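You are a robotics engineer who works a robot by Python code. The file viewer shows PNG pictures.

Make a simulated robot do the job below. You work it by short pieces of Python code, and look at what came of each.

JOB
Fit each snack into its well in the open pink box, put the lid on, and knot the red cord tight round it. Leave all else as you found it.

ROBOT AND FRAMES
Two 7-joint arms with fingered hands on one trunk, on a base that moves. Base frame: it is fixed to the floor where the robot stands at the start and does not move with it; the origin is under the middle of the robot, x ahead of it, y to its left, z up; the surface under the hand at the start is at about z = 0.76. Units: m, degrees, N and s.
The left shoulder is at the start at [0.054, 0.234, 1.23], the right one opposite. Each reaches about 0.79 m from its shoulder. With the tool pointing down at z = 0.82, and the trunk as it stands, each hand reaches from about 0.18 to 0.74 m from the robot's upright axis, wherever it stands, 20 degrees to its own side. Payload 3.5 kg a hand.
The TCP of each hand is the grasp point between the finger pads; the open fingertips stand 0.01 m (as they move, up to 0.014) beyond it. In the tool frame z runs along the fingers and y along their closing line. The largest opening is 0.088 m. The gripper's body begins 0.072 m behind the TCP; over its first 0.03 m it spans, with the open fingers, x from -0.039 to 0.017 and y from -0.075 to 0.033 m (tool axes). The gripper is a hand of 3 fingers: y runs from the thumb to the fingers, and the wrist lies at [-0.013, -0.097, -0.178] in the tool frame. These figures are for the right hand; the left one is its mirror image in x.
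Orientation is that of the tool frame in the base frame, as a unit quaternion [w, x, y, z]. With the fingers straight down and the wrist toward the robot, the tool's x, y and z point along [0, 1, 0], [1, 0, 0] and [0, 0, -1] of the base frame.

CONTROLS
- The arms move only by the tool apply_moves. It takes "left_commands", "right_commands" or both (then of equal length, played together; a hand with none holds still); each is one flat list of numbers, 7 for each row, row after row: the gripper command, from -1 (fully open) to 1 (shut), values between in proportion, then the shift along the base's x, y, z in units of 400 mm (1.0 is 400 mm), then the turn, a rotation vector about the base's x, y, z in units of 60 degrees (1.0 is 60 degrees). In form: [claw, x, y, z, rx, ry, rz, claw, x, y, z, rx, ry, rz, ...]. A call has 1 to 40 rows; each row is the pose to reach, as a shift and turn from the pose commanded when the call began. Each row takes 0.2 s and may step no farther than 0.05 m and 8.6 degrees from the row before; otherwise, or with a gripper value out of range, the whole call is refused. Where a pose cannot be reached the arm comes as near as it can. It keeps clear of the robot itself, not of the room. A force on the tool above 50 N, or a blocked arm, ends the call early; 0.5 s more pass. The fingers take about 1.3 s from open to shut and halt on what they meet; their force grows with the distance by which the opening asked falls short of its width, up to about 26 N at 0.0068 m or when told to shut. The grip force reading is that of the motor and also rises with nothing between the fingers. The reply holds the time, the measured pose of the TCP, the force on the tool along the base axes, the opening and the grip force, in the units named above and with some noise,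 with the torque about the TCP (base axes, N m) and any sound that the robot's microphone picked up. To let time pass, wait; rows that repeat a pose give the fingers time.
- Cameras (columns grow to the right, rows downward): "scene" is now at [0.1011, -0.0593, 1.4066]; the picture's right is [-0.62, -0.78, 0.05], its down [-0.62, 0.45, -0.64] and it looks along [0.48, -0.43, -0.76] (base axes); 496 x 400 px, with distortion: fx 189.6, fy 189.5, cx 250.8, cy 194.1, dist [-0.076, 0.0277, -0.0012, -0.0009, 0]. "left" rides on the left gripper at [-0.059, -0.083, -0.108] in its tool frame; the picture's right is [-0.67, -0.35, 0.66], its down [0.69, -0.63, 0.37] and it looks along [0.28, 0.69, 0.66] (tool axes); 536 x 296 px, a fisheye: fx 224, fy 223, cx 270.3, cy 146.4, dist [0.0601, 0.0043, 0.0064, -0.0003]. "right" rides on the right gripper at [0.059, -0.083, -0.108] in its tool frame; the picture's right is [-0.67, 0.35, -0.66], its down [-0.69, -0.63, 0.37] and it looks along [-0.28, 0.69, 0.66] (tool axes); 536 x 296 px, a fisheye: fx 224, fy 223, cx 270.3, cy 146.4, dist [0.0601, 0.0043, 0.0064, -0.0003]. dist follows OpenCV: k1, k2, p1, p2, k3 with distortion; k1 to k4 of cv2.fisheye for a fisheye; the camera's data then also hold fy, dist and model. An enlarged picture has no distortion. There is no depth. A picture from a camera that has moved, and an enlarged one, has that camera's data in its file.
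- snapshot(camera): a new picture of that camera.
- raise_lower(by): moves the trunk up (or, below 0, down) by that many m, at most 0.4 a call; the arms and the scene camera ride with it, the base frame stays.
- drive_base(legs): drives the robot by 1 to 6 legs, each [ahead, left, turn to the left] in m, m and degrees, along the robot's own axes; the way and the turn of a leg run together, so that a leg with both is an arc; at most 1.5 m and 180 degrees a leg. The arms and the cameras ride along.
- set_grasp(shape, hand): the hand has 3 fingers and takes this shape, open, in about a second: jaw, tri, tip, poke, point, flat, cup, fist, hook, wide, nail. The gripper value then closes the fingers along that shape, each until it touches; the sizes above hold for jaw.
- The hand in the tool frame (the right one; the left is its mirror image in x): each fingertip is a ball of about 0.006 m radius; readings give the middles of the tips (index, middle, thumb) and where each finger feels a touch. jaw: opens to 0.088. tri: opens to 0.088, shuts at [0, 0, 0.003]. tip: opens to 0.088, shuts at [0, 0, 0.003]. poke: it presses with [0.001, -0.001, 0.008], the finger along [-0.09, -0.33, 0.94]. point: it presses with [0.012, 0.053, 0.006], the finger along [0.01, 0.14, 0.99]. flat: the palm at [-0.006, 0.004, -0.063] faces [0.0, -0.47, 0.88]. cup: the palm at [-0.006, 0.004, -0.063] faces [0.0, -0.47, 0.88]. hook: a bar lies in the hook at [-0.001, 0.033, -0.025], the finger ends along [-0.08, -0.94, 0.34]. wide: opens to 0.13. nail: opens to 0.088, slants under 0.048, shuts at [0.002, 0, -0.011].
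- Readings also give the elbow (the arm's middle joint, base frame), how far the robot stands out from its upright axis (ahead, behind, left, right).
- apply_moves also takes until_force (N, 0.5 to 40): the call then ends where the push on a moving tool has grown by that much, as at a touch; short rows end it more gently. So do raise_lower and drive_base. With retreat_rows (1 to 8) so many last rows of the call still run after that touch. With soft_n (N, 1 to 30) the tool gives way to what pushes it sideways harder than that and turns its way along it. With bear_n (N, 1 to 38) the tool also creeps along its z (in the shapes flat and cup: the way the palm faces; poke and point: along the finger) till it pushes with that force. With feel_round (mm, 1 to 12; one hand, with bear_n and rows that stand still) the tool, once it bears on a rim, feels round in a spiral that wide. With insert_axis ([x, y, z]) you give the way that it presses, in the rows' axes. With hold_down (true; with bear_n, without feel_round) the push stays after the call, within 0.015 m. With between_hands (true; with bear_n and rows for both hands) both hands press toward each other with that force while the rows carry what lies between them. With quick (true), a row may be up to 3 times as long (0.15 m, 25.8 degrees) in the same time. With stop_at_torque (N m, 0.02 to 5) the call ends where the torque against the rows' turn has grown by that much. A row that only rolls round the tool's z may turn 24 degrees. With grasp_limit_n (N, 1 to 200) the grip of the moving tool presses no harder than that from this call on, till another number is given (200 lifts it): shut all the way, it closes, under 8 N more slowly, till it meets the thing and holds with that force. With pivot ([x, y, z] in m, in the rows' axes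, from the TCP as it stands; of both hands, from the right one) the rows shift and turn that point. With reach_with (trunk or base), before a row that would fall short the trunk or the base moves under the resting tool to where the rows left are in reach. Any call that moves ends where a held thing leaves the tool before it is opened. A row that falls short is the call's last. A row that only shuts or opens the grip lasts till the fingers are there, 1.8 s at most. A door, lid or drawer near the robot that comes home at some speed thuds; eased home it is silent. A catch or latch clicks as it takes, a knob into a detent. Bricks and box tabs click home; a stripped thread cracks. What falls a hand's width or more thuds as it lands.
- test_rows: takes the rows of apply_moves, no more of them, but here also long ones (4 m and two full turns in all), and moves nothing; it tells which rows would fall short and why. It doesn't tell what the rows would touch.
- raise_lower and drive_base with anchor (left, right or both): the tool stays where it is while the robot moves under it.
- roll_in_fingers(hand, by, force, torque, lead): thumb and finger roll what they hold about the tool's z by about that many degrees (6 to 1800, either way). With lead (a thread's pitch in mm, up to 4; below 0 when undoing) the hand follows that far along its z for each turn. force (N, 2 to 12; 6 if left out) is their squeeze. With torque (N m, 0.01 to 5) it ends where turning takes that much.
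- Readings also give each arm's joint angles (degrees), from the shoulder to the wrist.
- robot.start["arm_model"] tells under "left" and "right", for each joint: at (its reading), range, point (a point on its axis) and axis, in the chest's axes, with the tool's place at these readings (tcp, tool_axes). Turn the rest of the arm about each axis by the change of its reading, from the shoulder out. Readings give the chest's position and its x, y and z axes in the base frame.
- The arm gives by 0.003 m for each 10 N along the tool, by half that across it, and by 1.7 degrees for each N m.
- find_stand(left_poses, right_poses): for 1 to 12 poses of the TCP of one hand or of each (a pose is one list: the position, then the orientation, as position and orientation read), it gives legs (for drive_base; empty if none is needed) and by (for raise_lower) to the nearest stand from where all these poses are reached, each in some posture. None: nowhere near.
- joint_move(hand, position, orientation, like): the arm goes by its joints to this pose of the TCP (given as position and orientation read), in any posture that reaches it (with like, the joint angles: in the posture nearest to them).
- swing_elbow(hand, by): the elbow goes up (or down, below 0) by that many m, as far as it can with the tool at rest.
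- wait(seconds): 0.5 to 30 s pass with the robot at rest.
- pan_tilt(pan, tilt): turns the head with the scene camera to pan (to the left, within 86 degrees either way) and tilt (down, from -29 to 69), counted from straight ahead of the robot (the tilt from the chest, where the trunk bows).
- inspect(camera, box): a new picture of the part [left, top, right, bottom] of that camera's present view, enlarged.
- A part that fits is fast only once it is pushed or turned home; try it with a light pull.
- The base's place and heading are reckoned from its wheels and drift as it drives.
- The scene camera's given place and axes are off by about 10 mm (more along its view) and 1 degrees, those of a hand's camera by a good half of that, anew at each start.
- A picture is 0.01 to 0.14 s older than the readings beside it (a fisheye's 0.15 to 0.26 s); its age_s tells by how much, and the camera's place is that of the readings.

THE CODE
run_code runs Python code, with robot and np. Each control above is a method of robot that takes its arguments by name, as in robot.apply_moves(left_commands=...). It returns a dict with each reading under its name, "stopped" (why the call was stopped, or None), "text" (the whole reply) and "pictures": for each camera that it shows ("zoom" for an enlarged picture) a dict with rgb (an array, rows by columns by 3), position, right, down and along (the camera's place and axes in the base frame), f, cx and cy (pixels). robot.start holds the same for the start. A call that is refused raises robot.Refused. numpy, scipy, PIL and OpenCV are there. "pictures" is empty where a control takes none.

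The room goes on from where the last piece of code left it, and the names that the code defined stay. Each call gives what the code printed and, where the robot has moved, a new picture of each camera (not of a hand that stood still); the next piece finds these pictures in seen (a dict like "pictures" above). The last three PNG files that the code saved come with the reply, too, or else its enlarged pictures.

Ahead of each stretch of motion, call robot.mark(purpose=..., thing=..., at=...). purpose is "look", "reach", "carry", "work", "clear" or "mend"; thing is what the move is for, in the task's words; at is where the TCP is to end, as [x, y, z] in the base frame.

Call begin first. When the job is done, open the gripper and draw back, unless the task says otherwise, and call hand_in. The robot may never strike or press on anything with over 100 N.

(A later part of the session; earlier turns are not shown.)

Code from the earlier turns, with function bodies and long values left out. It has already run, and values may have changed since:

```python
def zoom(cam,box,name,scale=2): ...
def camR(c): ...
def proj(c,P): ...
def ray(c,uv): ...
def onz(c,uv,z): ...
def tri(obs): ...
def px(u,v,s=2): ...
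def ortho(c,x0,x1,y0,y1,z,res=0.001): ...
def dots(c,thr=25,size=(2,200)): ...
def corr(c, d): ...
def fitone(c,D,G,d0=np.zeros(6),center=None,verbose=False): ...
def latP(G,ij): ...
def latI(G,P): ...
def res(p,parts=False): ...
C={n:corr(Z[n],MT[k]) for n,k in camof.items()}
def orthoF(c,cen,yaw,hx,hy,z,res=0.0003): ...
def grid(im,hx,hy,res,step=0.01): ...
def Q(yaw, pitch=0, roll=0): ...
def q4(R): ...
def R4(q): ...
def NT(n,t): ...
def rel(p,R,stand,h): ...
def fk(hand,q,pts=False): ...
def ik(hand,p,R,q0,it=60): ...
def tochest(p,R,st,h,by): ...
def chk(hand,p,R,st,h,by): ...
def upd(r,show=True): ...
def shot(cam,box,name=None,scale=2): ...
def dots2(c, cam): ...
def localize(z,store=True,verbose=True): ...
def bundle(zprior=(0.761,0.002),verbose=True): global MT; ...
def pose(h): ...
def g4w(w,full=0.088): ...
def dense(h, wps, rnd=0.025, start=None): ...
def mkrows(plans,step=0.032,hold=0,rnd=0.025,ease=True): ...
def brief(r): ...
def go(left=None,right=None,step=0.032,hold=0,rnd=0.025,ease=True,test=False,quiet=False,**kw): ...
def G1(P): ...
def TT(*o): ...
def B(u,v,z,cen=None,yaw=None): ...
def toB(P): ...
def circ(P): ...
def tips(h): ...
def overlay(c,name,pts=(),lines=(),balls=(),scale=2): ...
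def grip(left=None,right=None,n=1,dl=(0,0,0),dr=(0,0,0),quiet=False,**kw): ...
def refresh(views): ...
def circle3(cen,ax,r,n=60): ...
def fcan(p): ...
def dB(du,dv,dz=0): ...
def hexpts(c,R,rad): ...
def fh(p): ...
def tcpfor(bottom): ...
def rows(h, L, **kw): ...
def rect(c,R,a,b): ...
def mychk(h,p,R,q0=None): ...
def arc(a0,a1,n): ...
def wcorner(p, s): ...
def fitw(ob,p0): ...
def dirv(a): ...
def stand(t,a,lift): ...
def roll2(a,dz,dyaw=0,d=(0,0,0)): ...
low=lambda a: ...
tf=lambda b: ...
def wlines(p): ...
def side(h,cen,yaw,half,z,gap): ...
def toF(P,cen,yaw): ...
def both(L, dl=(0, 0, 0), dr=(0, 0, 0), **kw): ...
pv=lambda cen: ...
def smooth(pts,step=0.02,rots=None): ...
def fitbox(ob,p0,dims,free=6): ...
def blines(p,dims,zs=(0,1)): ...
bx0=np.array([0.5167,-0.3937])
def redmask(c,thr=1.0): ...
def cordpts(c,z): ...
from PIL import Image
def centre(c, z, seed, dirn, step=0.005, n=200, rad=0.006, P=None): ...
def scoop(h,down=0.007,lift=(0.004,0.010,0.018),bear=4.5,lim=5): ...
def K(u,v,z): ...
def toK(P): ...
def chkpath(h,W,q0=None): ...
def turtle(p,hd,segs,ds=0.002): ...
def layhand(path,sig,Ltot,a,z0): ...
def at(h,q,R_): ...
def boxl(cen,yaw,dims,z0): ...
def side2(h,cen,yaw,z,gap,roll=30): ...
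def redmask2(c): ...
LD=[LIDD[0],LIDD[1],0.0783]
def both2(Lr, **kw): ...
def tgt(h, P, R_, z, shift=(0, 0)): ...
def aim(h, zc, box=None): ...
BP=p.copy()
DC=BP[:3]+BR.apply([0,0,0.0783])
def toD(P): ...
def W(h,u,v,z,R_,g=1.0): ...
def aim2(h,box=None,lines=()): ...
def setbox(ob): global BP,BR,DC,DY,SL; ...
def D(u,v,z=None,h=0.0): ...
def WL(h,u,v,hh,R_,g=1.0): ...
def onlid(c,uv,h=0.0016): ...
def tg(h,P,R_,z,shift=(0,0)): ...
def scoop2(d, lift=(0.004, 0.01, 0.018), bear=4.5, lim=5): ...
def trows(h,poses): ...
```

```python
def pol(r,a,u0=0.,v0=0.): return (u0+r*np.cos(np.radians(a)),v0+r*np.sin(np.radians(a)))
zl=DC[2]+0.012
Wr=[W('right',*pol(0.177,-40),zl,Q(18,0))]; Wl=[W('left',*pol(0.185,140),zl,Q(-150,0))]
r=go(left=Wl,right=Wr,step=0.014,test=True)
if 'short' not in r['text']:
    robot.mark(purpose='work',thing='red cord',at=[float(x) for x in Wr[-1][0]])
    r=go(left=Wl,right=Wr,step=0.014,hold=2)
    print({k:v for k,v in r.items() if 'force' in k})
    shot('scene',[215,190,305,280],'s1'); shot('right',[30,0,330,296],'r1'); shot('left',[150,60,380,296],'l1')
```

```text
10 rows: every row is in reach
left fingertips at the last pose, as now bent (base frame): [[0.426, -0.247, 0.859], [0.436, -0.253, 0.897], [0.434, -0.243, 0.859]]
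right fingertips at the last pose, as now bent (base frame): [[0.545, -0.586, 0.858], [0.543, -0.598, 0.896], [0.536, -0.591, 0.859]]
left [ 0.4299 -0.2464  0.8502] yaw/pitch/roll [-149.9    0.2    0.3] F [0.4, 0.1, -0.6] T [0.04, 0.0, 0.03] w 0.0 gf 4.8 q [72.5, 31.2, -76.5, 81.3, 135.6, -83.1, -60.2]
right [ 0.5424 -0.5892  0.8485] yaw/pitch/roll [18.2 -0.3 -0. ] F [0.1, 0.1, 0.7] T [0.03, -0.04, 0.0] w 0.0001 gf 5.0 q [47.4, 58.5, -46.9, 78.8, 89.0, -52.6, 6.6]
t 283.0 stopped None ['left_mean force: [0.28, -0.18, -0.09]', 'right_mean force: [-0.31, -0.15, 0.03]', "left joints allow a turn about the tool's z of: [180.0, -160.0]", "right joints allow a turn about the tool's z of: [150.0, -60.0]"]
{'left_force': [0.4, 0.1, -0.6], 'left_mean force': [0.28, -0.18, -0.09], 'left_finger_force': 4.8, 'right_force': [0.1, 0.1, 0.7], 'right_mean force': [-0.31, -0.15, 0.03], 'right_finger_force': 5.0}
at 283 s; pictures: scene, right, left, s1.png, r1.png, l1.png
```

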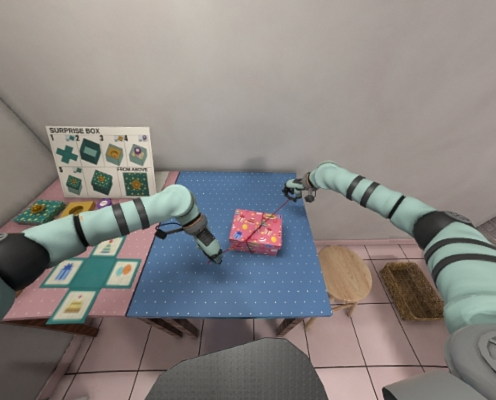

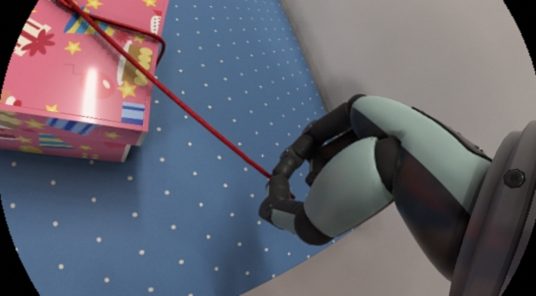

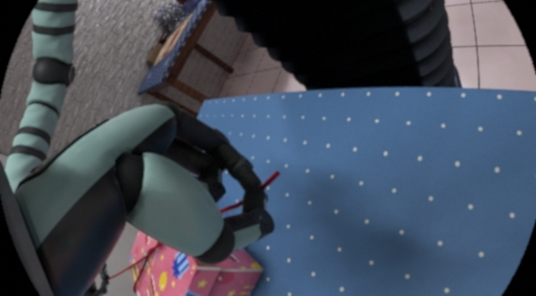

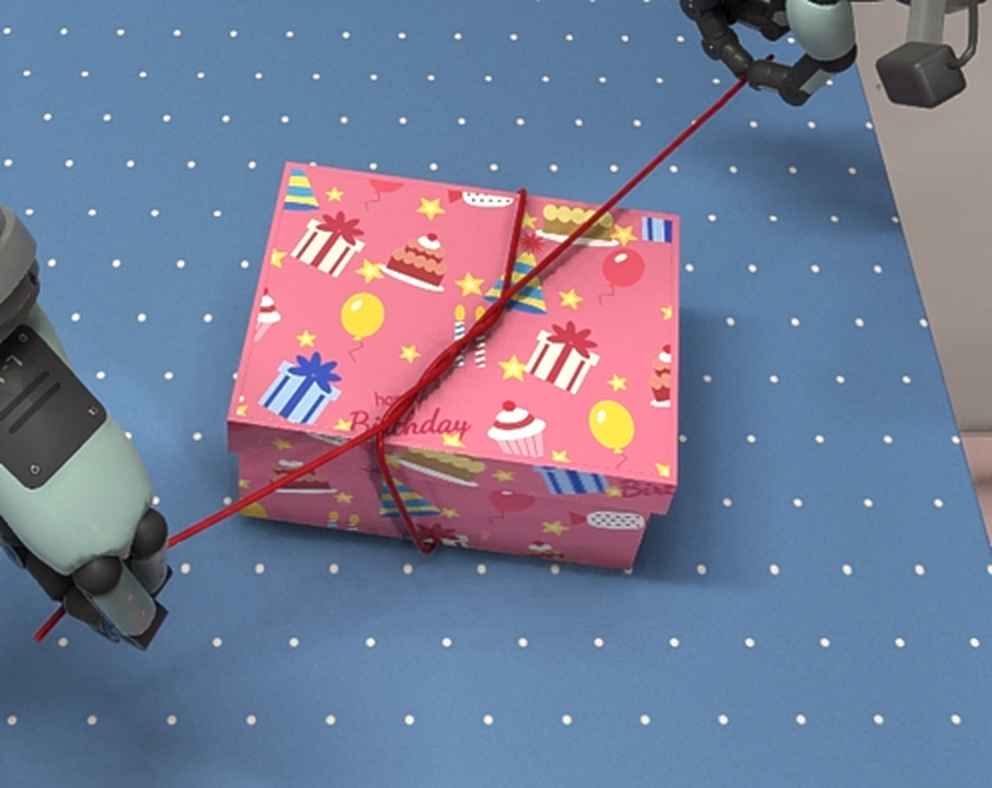

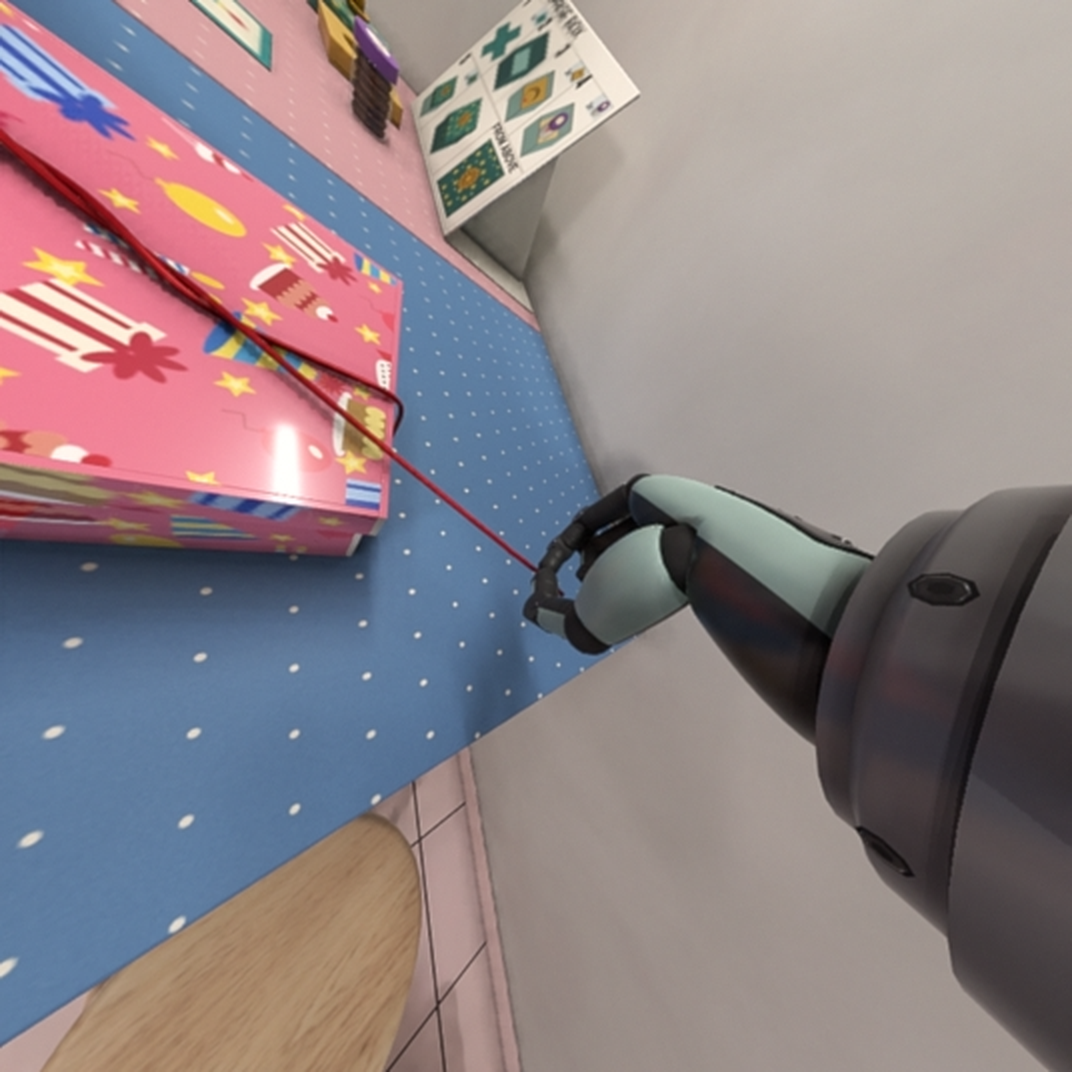

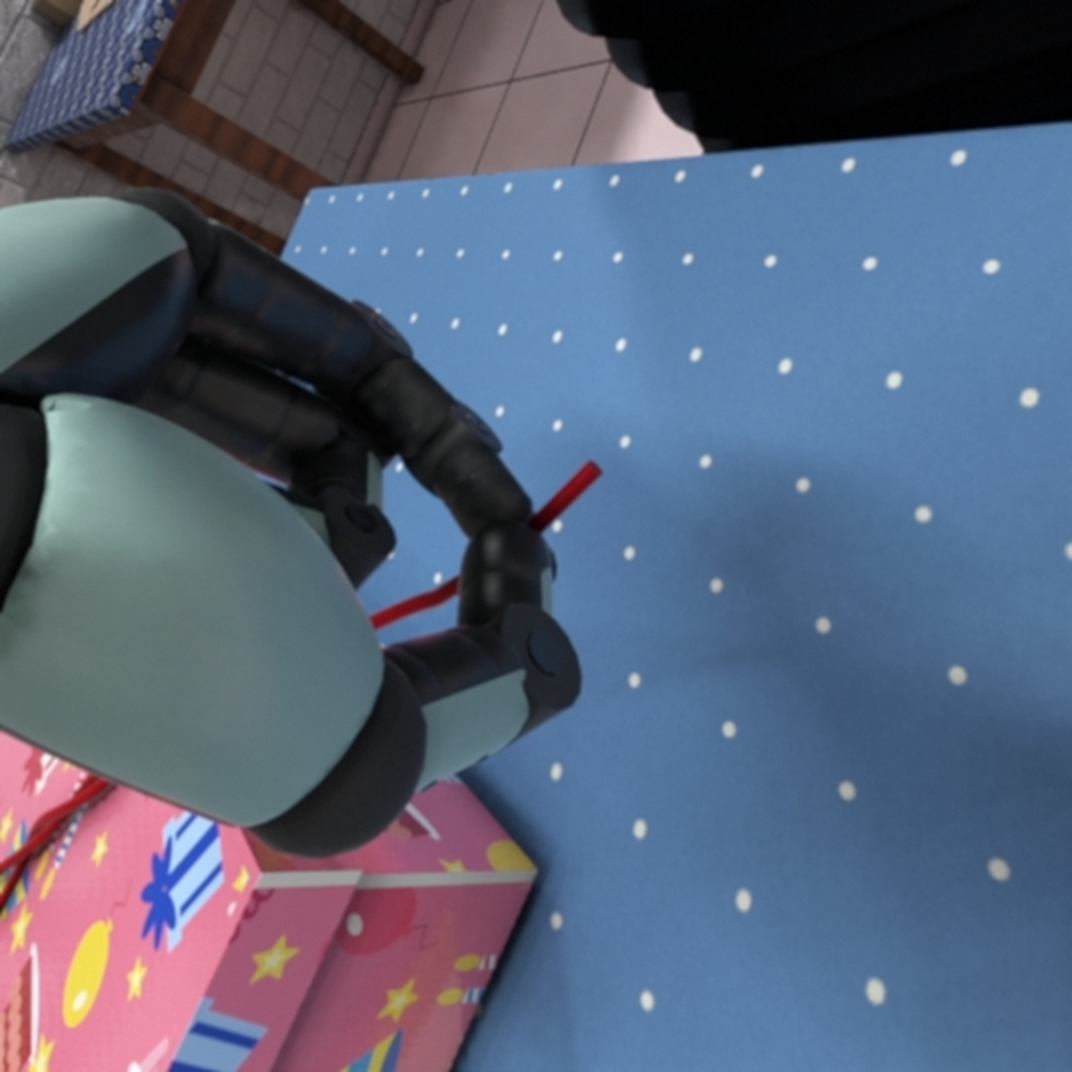

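```python
refresh([('s','scene',[140,165,340,320],[228,203,298,273])]); c=C['s']
Image.fromarray(c['rgb']).resize((992,int(992*c['rgb'].shape[0]/c['rgb'].shape[1])),Image.LANCZOS).save('s2.png')
overlay(c,'s3',lines=[np.array([D(a*0.063,b*0.084) for a,b in((1,1),(1,-1),(-1,-1),(-1,1),(1,1))])])
```

```text
scene dots 300 297 rms 0.11 shift [ 0.0005 -0.    ]
at 283 s; pictures: s2.png, s3.png
```

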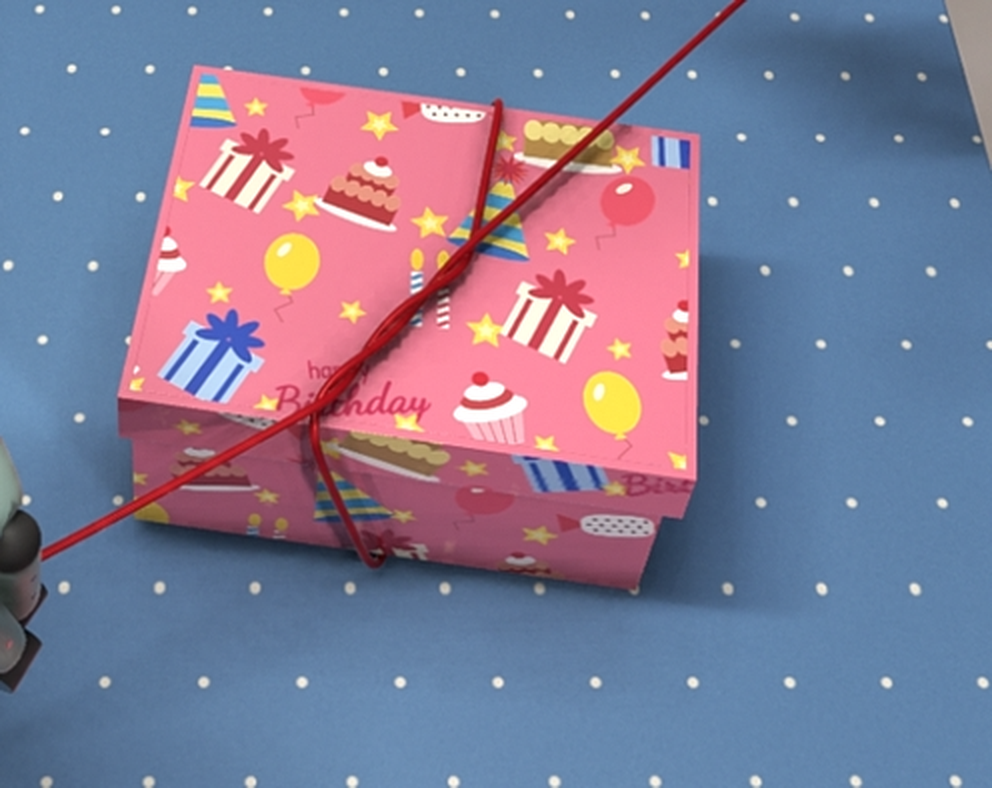

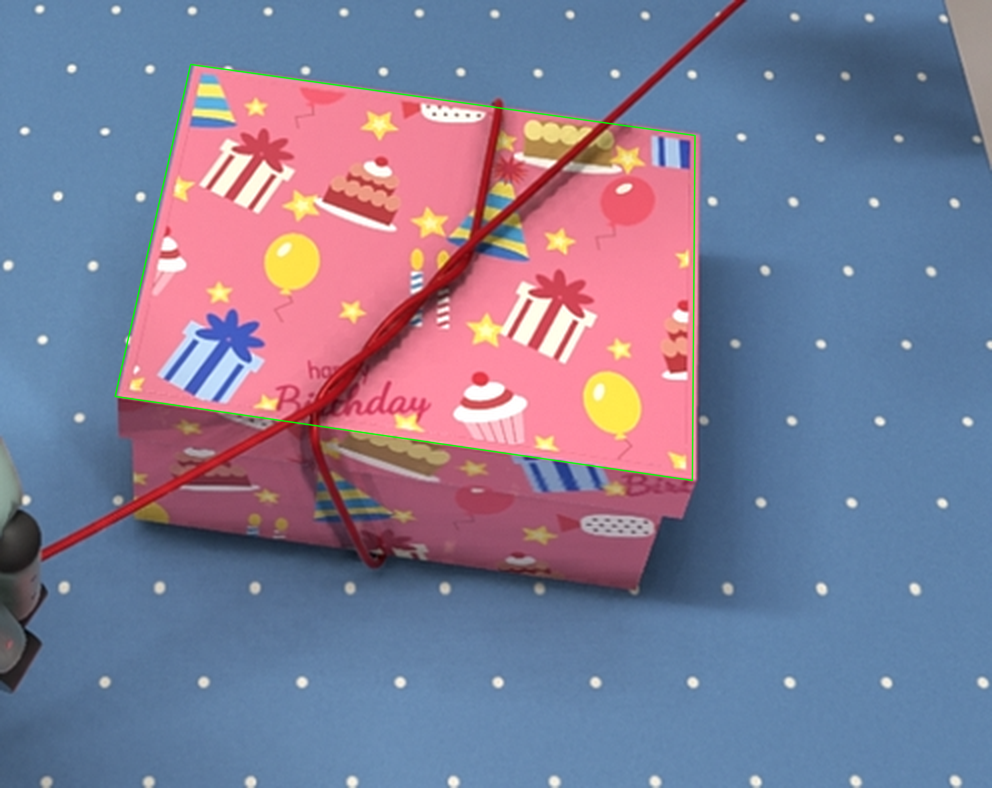

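```python
pts=onlid(c,[px(314,425),px(319,405),px(473,247),px(498,104)],h=0.004); print(np.round(pts,4))
nb=toD(onz(c,px(374,566),0.7648)); print('near bottom',nb)
def gp(h): p,R_=pose(h); return toD(p+R_.apply([0.002 if h=='right' else -0.002,-0.001,-0.007]))[0]
print(gp('left'),gp('right'))
N=np.linalg.norm
ne,bx_,ax_,fe=pts[:,:2]
LA=N([0.078,ne[1]-nb[0][1]])+N(ne-bx_)+N(bx_-ax_)+N(ax_-gp('right')[:2])
LB=N([0.078,fe[1]+0.005])+N(fe-ax_)+N(bx_-ax_)+N(bx_-gp('left')[:2])
print(LA,LB,LA+LB+0.12+0.039)
print('from lid centre, unskewed:',LA-0.078-0.065,LB-0.078-0.065)
```

```text
[[-0.0655  0.0254  0.8491]
 [-0.0589  0.0249  0.849 ]
 [ 0.0036 -0.015   0.8469]
 [ 0.0614 -0.0186  0.8464]]
near bottom [[-0.0638  0.0052  0.7648]]
[-0.1423  0.1194  0.8572] [ 0.134  -0.1129  0.8555]
0.3244005391055751 0.33731881434271327 0.8207193534482884
from lid centre, unskewed: 0.18140053910557508 0.19431881434271325
at 283 s; pictures: none, as the robot has not moved
```

```python
def swing(h,r0,r1,a0,a1,y0,y1,z0,z1,n=4,u0=-0.005,v0=0.):
    return [W(h,*pol(r0+(r1-r0)*t,a0+(a1-a0)*t,u0,v0),z0+(z1-z0)*t,Q(y0+(y1-y0)*t)) for t in np.arange(1,n+1)/n]
Wr=swing('right',0.179,0.180,-39,-55,18,3,zl,zl-0.003); Wl=swing('left',0.182,0.182,139,118,-150,-172,zl,zl)
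r=go(left=Wl,right=Wr,step=0.006,test=True)
print(trows('left',[(w[0],w[1]) for w in swing('left',0.182,0.184,139,90,-150,-210,zl,zl,n=6)]))
if 'short' not in r['text']:
    robot.mark(purpose='work',thing='red cord',at=[float(x) for x in Wl[-1][0]])
    r=go(left=Wl,right=Wr,step=0.006,hold=3,until_force=2.5)
    shot('scene',[215,190,305,280],'s1'); shot('scene',[243,218,283,258],'s2')
```

```text
22 rows: every row is in reach
left fingertips at the last pose, as now bent (base frame): [[0.492, -0.238, 0.857], [0.498, -0.247, 0.895], [0.501, -0.237, 0.858]]
right fingertips at the last pose, as now bent (base frame): [[0.497, -0.597, 0.855], [0.492, -0.608, 0.893], [0.488, -0.6, 0.856]]
left hand would fall short: row 4, 5, 6 (row 4: the arm is stretched; short by 0.011 m and 4.0 degrees; the last pose is in reach with the trunk moved by -0.25 m; with reach_with the robot looks for a place from which the rows are in reach)
left fingertips at the last pose, as now bent (base frame): [[0.578, -0.261, 0.857], [0.577, -0.272, 0.895], [0.585, -0.266, 0.858]]
left [ 0.493  -0.2387  0.8462] yaw/pitch/roll [-171.4   -0.2   -0.3] F [0.5, -0.7, -0.3] T [0.0, -0.01, 0.02] w 0.0 gf 5.0 q [77.2, 18.7, -75.0, 51.2, 148.3, -112.1, -79.0]
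right [ 0.4949 -0.6003  0.8456] yaw/pitch/roll [3.2 0.2 0.2] F [0.4, 0.3, 0.0] T [0.04, -0.03, 0.01] w 0.0001 gf 5.1 q [38.9, 66.1, -45.2, 94.8, 69.9, -52.1, 38.4]
t 287.8 stopped stopped in row 22 (right hand): the force on the tool changed by as much as was asked; the commanded pose now lies on the row's line, as far along as the tool got ["left joints allow a turn about the tool's z of: [150.0, -90.0]", "right joints allow a turn about the tool's z of: [150.0, -110.0]", "stopped in row 22 (right hand): the force on the tool changed by as much as was asked; the commanded pose now lies on the row's line, as far along as the tool got"]
at 288 s; pictures: scene, right, left, s1.png, s2.png
```

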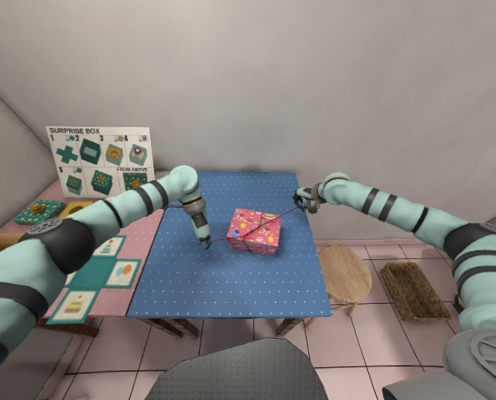

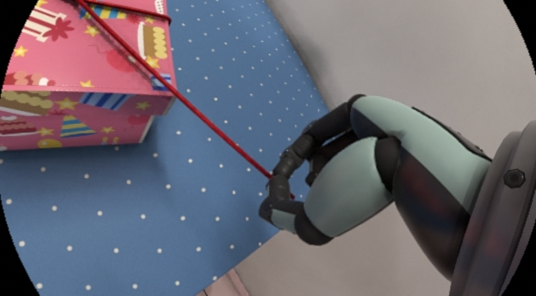

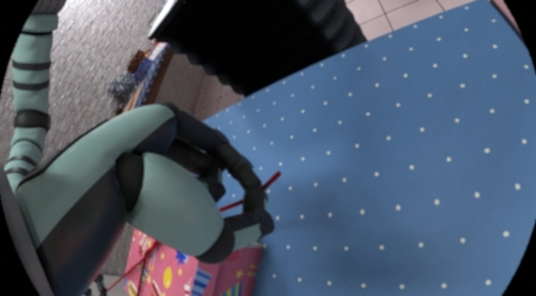

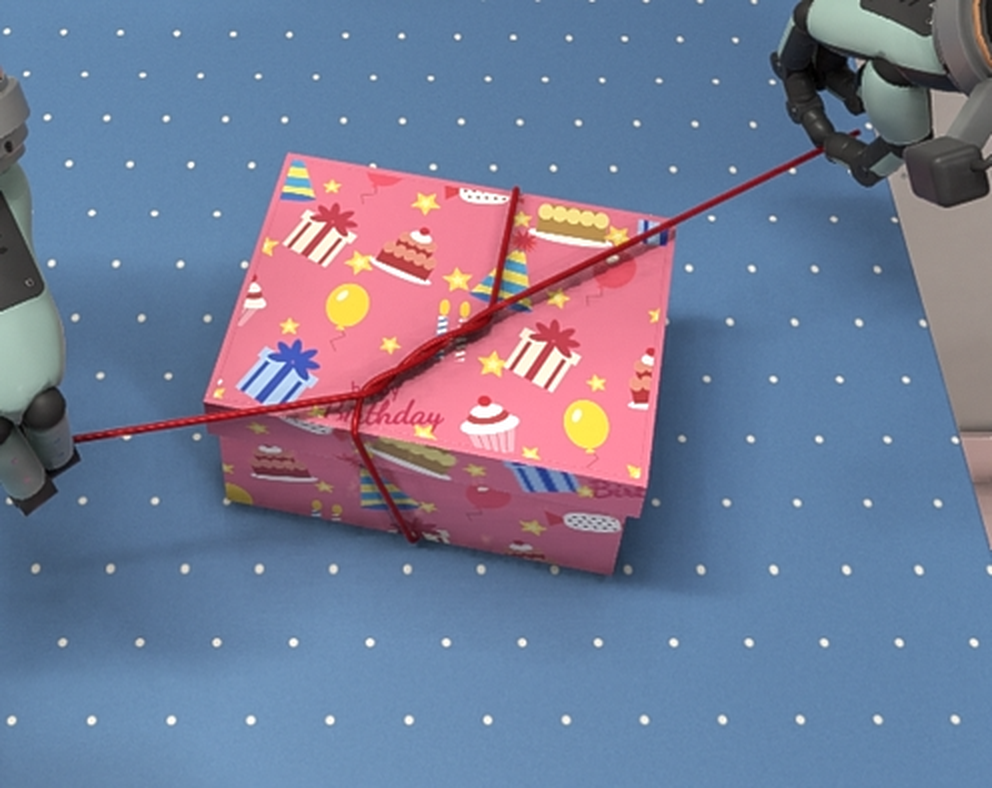

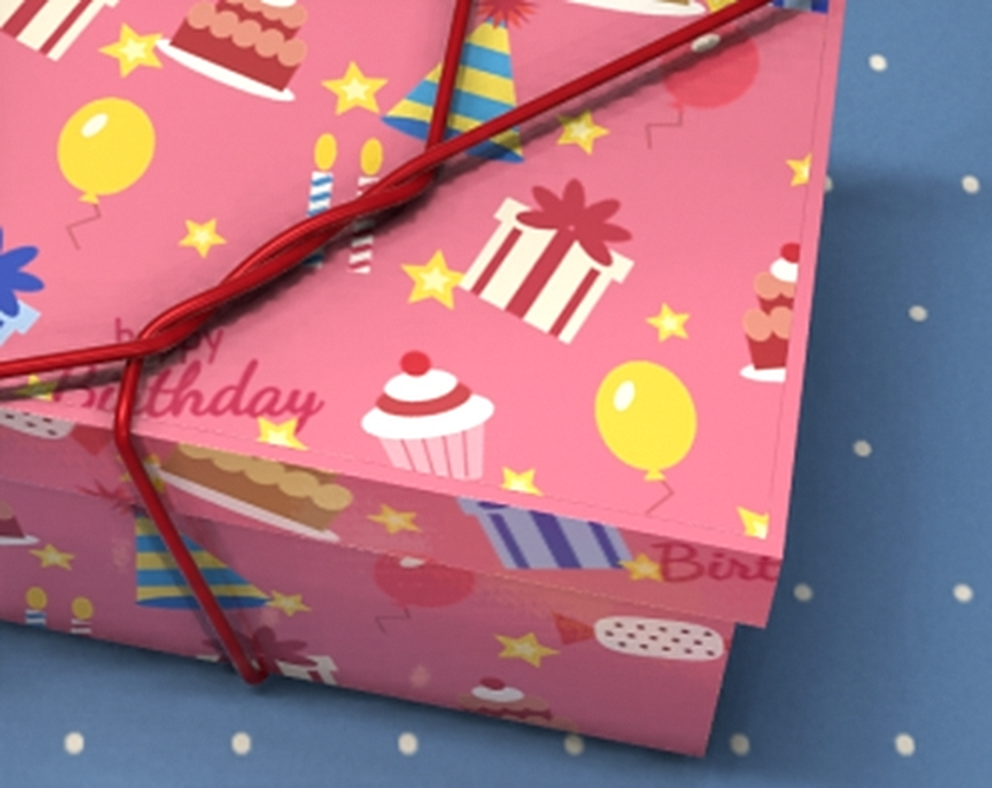

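```python
refresh([('s','scene',[140,165,340,320],[228,203,298,273]),('r','right',[30,0,330,296],[30,0,200,170])]); c=C['s']
overlay(C['r'],'r2'); overlay(c,'s3',lines=[np.array([D(a*0.063,b*0.084) for a,b in((1,1),(1,-1),(-1,-1),(-1,1),(1,1))])])
print(BP,LD)
```

```text
scene dots 317 312 rms 0.12 shift [ 0.0006 -0.    ]
right dots 90 90 rms 0.18 shift [-0.0022 -0.0003]
[ 0.4886 -0.4177  0.7654  0.0447 -0.0072 -0.559 ] [0.1261, 0.1682, 0.0783]
at 288 s; pictures: r2.png, s3.png
```

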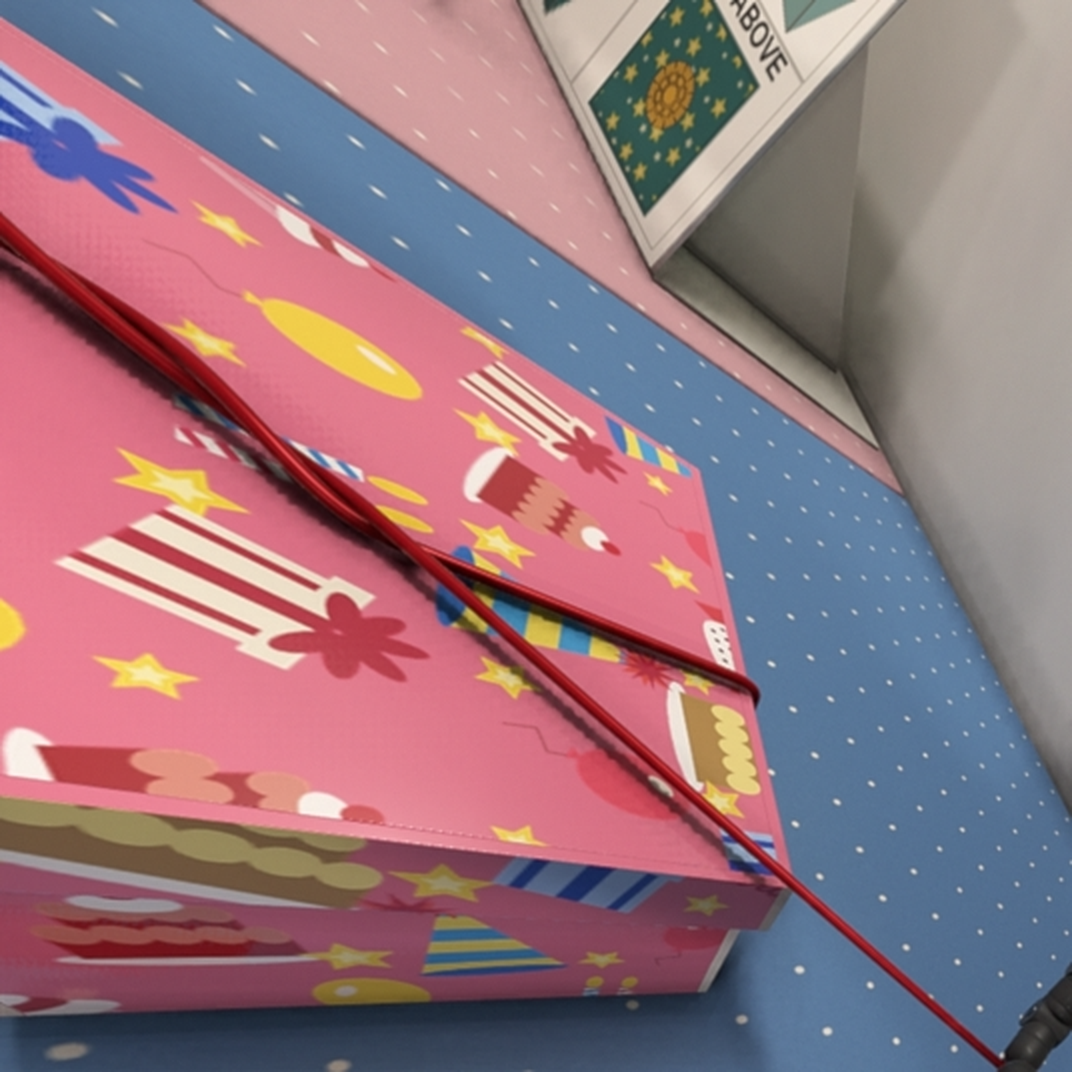

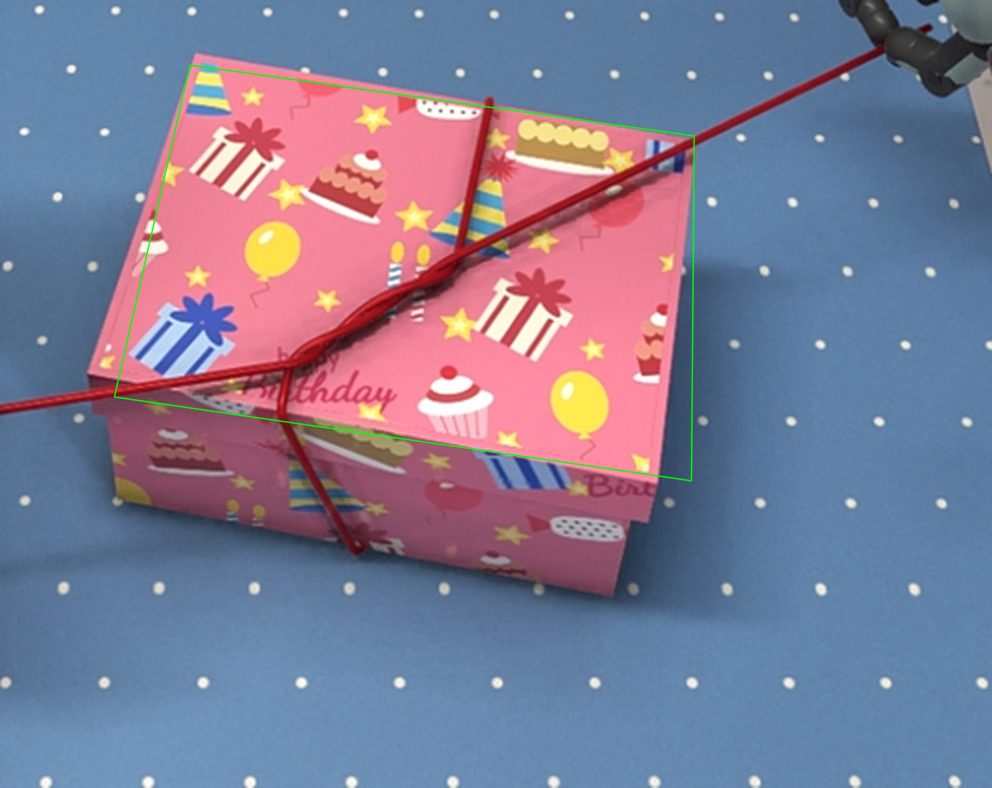

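```python
setbox([('s',(1,1,1),196,53),('s',(1,-1,1),697,137),('s',(-1,-1,1),658,479),('s',(-1,1,1),88,374),('r',(1,-1,1),790,889),('r',(1,1,1),696,468)])
print('from start',N(BP[:2]-bx0[:2]))
pts=onlid(c,[px(282,412),px(292,364),px(461,254),px(490,100)],h=0.003); print(np.round(pts,4))
nb=toD(onz(c,px(359,550),0.7648)); print('near bottom',nb)
print(gp('left'),gp('right'))
ne,bx_,ax_,fe=pts[:,:2]
LA=N([0.078,ne[1]-nb[0][1]])+N(ne-bx_)+N(bx_-ax_)+N(ax_-gp('right')[:2])
LB=N([0.078,fe[1]+0.005])+N(fe-ax_)+N(bx_-ax_)+N(bx_-gp('left')[:2])
print(LA,LB,'from lid centre, unskewed:',LA-0.078-0.065,LB-0.078-0.065,'tails',N(ax_-gp('right')[:2]),N(bx_-gp('left')[:2]))
zl=DC[2]+0.011
for a in (0,8):
    print(trows('right',[(w[0],w[1]) for w in swing('right',0.19,0.205,-45,a,3,a+54,zl,zl,u0=-0.02)]))
    print(trows('left',[(w[0],w[1]) for w in swing('left',0.165,0.175,120,180+a,-172,-126+a,zl,zl,u0=-0.02)]))
```

```text
res mm 0.25 0.6 origin [ 0.4886 -0.4179  0.7681] ypr [-36.8932   0.5137  -1.2671]
lid centre [ 0.4902 -0.417   0.8464] slope -0.0221
from start 0.03714133894828239
[[-0.0655  0.0245  0.8494]
 [-0.0493  0.0253  0.8493]
 [-0.0004 -0.0167  0.8498]
 [ 0.0618 -0.0158  0.8492]]
near bottom [[-0.0597  0.0004  0.7648]]
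[-0.1055  0.1464  0.8532] [ 0.1118 -0.1429  0.8526]
0.33117681397307597 0.3388179725542545 from lid centre, unskewed: 0.18817681397307595 0.19581797255425448 tails 0.1688932170951588 0.13346295548213447
right hand would fall short: row 4 (row 4: the arm is stretched; short by 0.015 m and 5.0 degrees; the last pose is in reach with the trunk moved by -0.1 m; with reach_with the robot looks for a place from which the rows are in reach)
right fingertips at the last pose, as now bent (base frame): [[0.64, -0.524, 0.86], [0.645, -0.535, 0.898], [0.636, -0.533, 0.861]]
every row is in reach
left fingertips at the last pose, as now bent (base frame): [[0.331, -0.304, 0.861], [0.342, -0.305, 0.899], [0.337, -0.297, 0.862]]
right hand would fall short: row 4 (row 4: the arm is stretched; short by 0.041 m and 13.0 degrees; the last pose is in reach with the trunk moved by -0.15 m; with reach_with the robot looks for a place from which the rows are in reach)
right fingertips at the last pose, as now bent (base frame): [[0.655, -0.499, 0.86], [0.662, -0.51, 0.898], [0.652, -0.509, 0.861]]
every row is in reach
left fingertips at the last pose, as now bent (base frame): [[0.318, -0.325, 0.861], [0.329, -0.325, 0.899], [0.323, -0.317, 0.862]]
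at 288 s; pictures: scene
```

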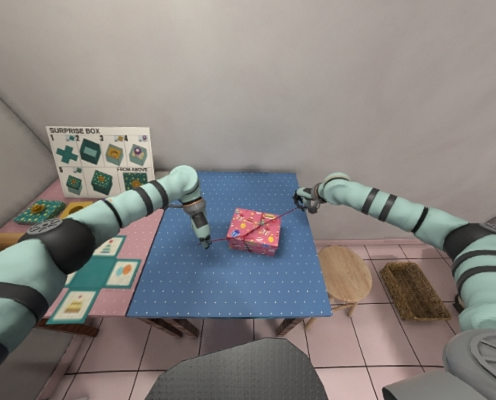

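```python
zl=DC[2]+0.010
EA=(-0.0004,-0.0167); EB=(-0.0493,0.0253)
Wr=[W('right',*pol(0.166,-35,*EA),zl,Q(14,2)),W('right',*pol(0.166,-18,*EA),zl,Q(24,6)),W('right',0.170,-0.02,zl,Q(30,10)),W('right',0.171,0.008,zl,Q(34,12))]
Wl=[W('left',*pol(0.130,133,*EB),zl,Q(-160)),W('left',*pol(0.130,155,*EB),zl,Q(-145)),W('left',-0.180,0.03,zl,Q(-132)),W('left',-0.181,-0.012,zl,Q(-122))]
print(trows('right',[(w[0],w[1]) for w in Wr+[W('right',0.195,0.016,zl,Q(34,12))]]))
r=go(left=Wl,right=Wr,step=0.016,test=True)
if 'short' not in r['text']:
    robot.mark(purpose='work',thing='red cord',at=[float(x) for x in Wl[-1][0]])
    r=go(left=Wl,right=Wr,step=0.016,hold=2)
    shot('scene',[228,203,298,273],'s1'); shot('right',[30,0,330,296],'r1')
```

```text
every row is in reach
right fingertips at the last pose, as now bent (base frame): [[0.659, -0.518, 0.86], [0.653, -0.535, 0.895], [0.652, -0.525, 0.858]]
19 rows: every row is in reach
left fingertips at the last pose, as now bent (base frame): [[0.335, -0.322, 0.86], [0.346, -0.323, 0.898], [0.34, -0.315, 0.861]]
right fingertips at the last pose, as now bent (base frame): [[0.635, -0.51, 0.86], [0.629, -0.527, 0.895], [0.628, -0.517, 0.858]]
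left [ 0.3392 -0.3204  0.8502] yaw/pitch/roll [-122.2    0.3   -0. ] F [0.2, 0.0, 0.4] T [0.01, -0.01, 0.0] w 0.0 gf 5.0 q [71.5, 27.0, -80.7, 100.2, 100.4, -55.7, -15.4]
right [ 0.6361 -0.5141  0.8495] yaw/pitch/roll [33.5 12.1  0.1] F [1.1, -0.1, -0.2] T [0.01, 0.01, 0.01] w 0.0001 gf 4.9 q [55.4, 38.2, -40.3, 52.7, 104.3, -50.7, -31.5]
t 292.4 stopped None ['left_mean force: [0.08, 0.02, 0.1]', 'right_mean force: [-0.06, -0.43, -0.03]', "left joints allow a turn about the tool's z of: [230.0, -130.0]", "right joints allow a turn about the tool's z of: [10.0, -20.0]"]
at 293 s; pictures: scene, right, left, s1.png, r1.png
```

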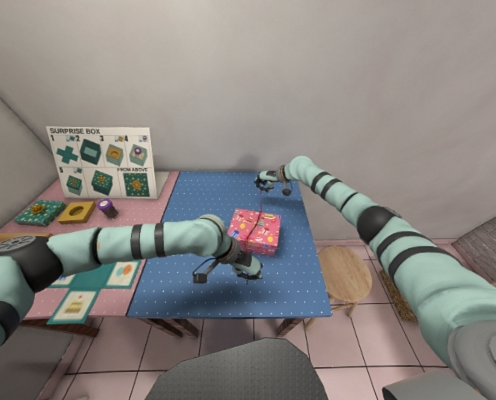

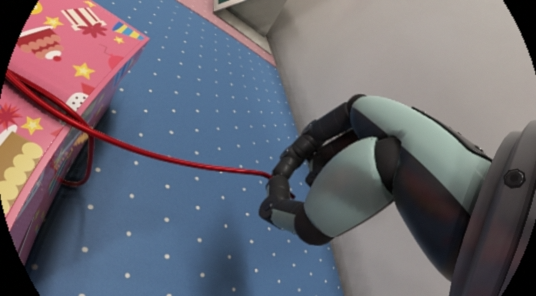

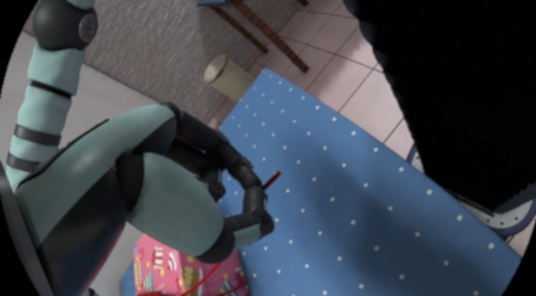

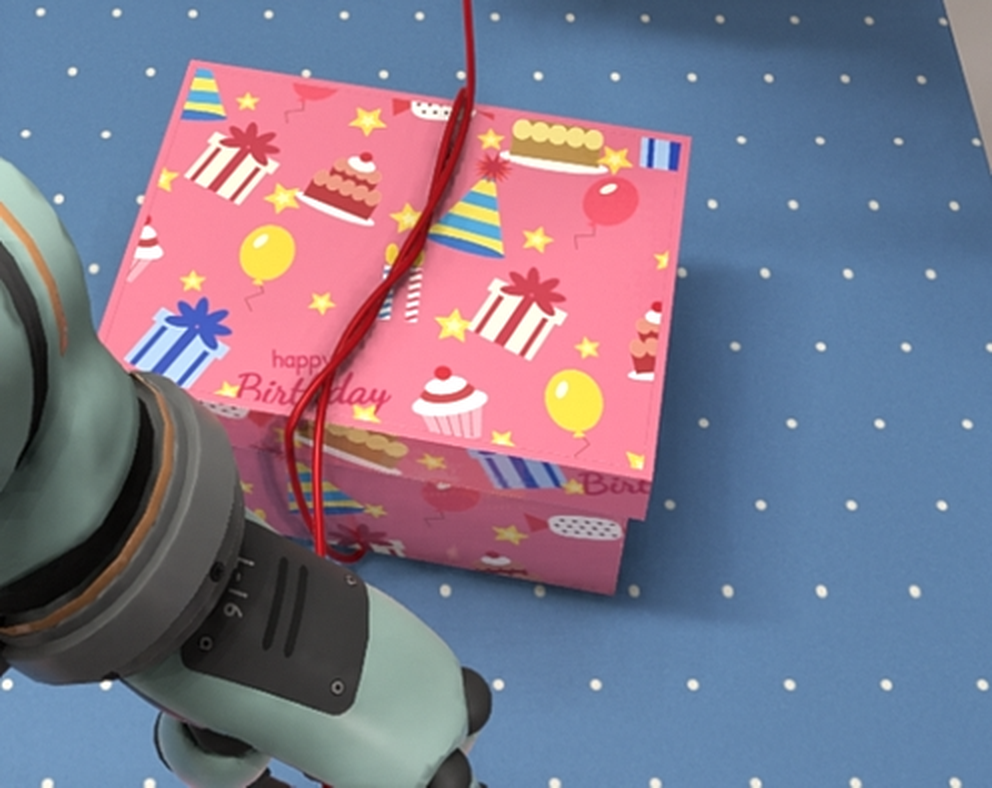

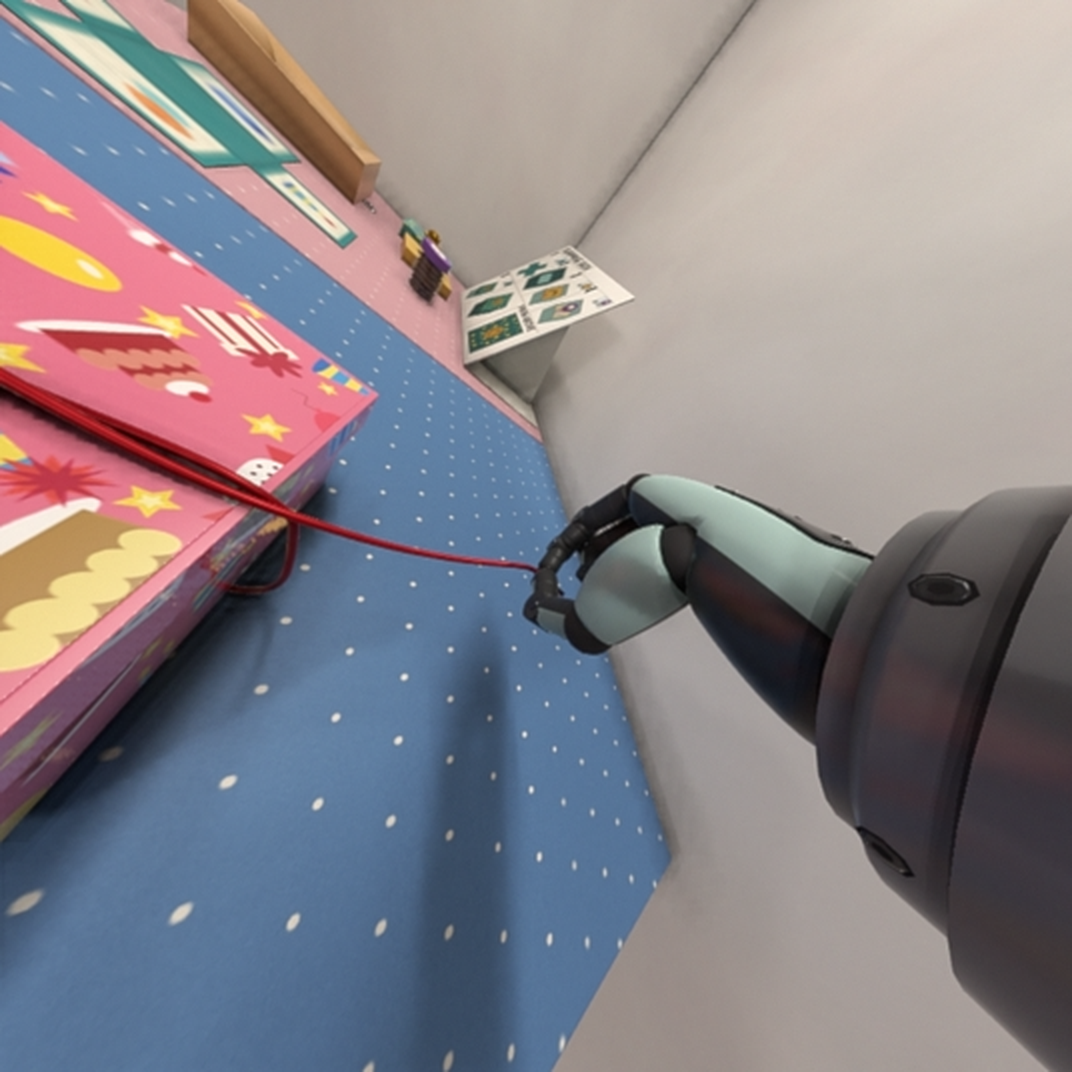

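```python
def short(t): return t.split('\n')[0][:230]
for pit in (-15,-30,-45):
    ys=list(range(40,341,20))
    print('right',pit,ys[0],short(trows('right',[(D(0.0,0.04,h=0.05),Q(y,pit)) for y in ys])))
for pit in (-15,-30,-45):
    ys=list(range(-130,-371,-20))
    print('left',pit,ys[0],short(trows('left',[(D(0.03,0.06,h=0.04),Q(y,pit)) for y in ys])))
for pit in (-15,-30,-45):
    ys=list(range(-100,161,20))
    print('left ccw',pit,ys[0],short(trows('left',[(D(0.0,-0.05,h=0.03),Q(y,pit)) for y in ys])))
```

```text
right -15 40 right hand would fall short: row 14, 15, 16 (row 14: joint 6, 7 at its end (1 is at the shoulder); short by 0.002 m and 21.0 degrees; another posture of the arm reaches the last pose; with reach_with the robot looks for a place fr
right -30 40 right hand would fall short: row 13, 14, 15, 16 (row 13: joint 6, 7 at its end (1 is at the shoulder); short by 0.001 m and 6.0 degrees; another posture of the arm reaches the last pose; with reach_with the robot looks for a place
right -45 40 right hand would fall short: row 13, 14, 15, 16 (row 13: joint 6, 7 at its end (1 is at the shoulder); short by 0.002 m and 20.0 degrees; another posture of the arm reaches the last pose; with reach_with the robot looks for a plac
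left -15 -130 left hand would fall short: row 1, 2, 3, 4, 5, 6, 7, 8, 9, 10, 11 (row 1: the arm is stretched; short by 0.026 m and 2.0 degrees; another posture of the arm reaches the last pose; with reach_with the robot looks for a place from w
left -30 -130 left hand would fall short: row 1, 2, 3, 4, 5, 6, 7, 8, 9, 10, 11, 12, 13 (row 1: the arm is stretched; short by 0.029 m and 4.0 degrees; the last pose is in reach with the trunk moved by -0.15 m; with reach_with the robot looks f
left -45 -130 left hand would fall short: row 1, 2, 3, 9, 10, 11, 12, 13 (row 1: the arm is stretched; short by 0.039 m and 8.0 degrees; the last pose is in reach with the trunk moved by -0.15 m; with reach_with the robot looks for a place from
left ccw -15 -100 left hand would fall short: row 7, 8, 9, 10, 11, 12, 13, 14 (row 7: the arm would meet the robot's body; short by 0.0 m and 19.0 degrees; no clear posture reaches the last pose from here; it does with the base 0.1 m ahead and 0.0 
left ccw -30 -100 left hand would fall short: row 1, 2, 3, 4, 5, 6, 7, 8, 9, 10, 11, 12, 13, 14 (row 1: the arm would meet the robot's body; short by 0.027 m and 5.0 degrees; no clear posture reaches the last pose from here; it does with the base 0
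left ccw -45 -100 left hand would fall short: row 1, 2, 3, 4, 5, 6, 7, 8, 9, 10 (row 1: the arm is stretched; short by 0.052 m and 14.0 degrees; another posture of the arm reaches the last pose; with reach_with the robot looks for a place from whic
at 293 s; pictures: scene
```

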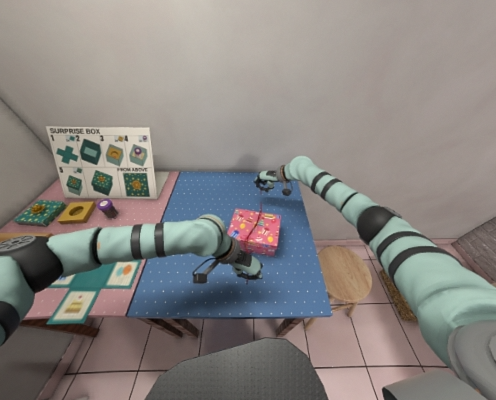

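```python
robot.mark(purpose='work',thing='red cord',at=[float(x) for x in W('left',-0.2,-0.03,zl,Q(-118))[0]])
Wr=[W('right',0.183,0.012,zl,Q(34,12))]; Wl=[W('left',-0.190,-0.028,zl,Q(-118))]
r=go(left=Wl,right=Wr,step=0.006,ease=False,quiet=True)
Wr=[W('right',0.191,0.0125,zl,Q(34,12))]; Wl=[W('left',-0.198,-0.0295,zl,Q(-118))]
r=go(left=Wl,right=Wr,step=0.0012,ease=False,hold=3,until_force=3.0)
print(gp('left'),gp('right'))
shot('scene',[228,203,298,273],'s1'); shot('right',[30,0,330,296],'r1')
```

```text
left [ 0.3161 -0.3242  0.8497] yaw/pitch/roll [-117.8   -0.     0.1] F [2.8, -1.6, -0.4] T [0.02, -0.02, 0.0] w 0.0 gf 5.1 q [71.4, 26.4, -82.5, 105.1, 90.2, -53.7, -2.2]
right [ 0.6541 -0.5231  0.8487] yaw/pitch/roll [34.2 11.8 -0.4] F [-2.6, 1.8, -0.3] T [-0.02, -0.03, 0.0] w 0.0001 gf 5.3 q [59.6, 33.8, -37.8, 40.9, 107.9, -53.9, -39.6]
t 296.1 stopped None ['left_mean force: [2.05, -1.23, -0.42]', 'right_mean force: [-2.56, 1.04, -0.27]', "left joints allow a turn about the tool's z of: [230.0, -120.0]", "right joints allow a turn about the tool's z of: [20.0, -10.0]"]
[-0.197  -0.0296  0.8567] [0.1921 0.0119 0.8553]
at 296 s; pictures: scene, right, left, s1.png, r1.png
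```

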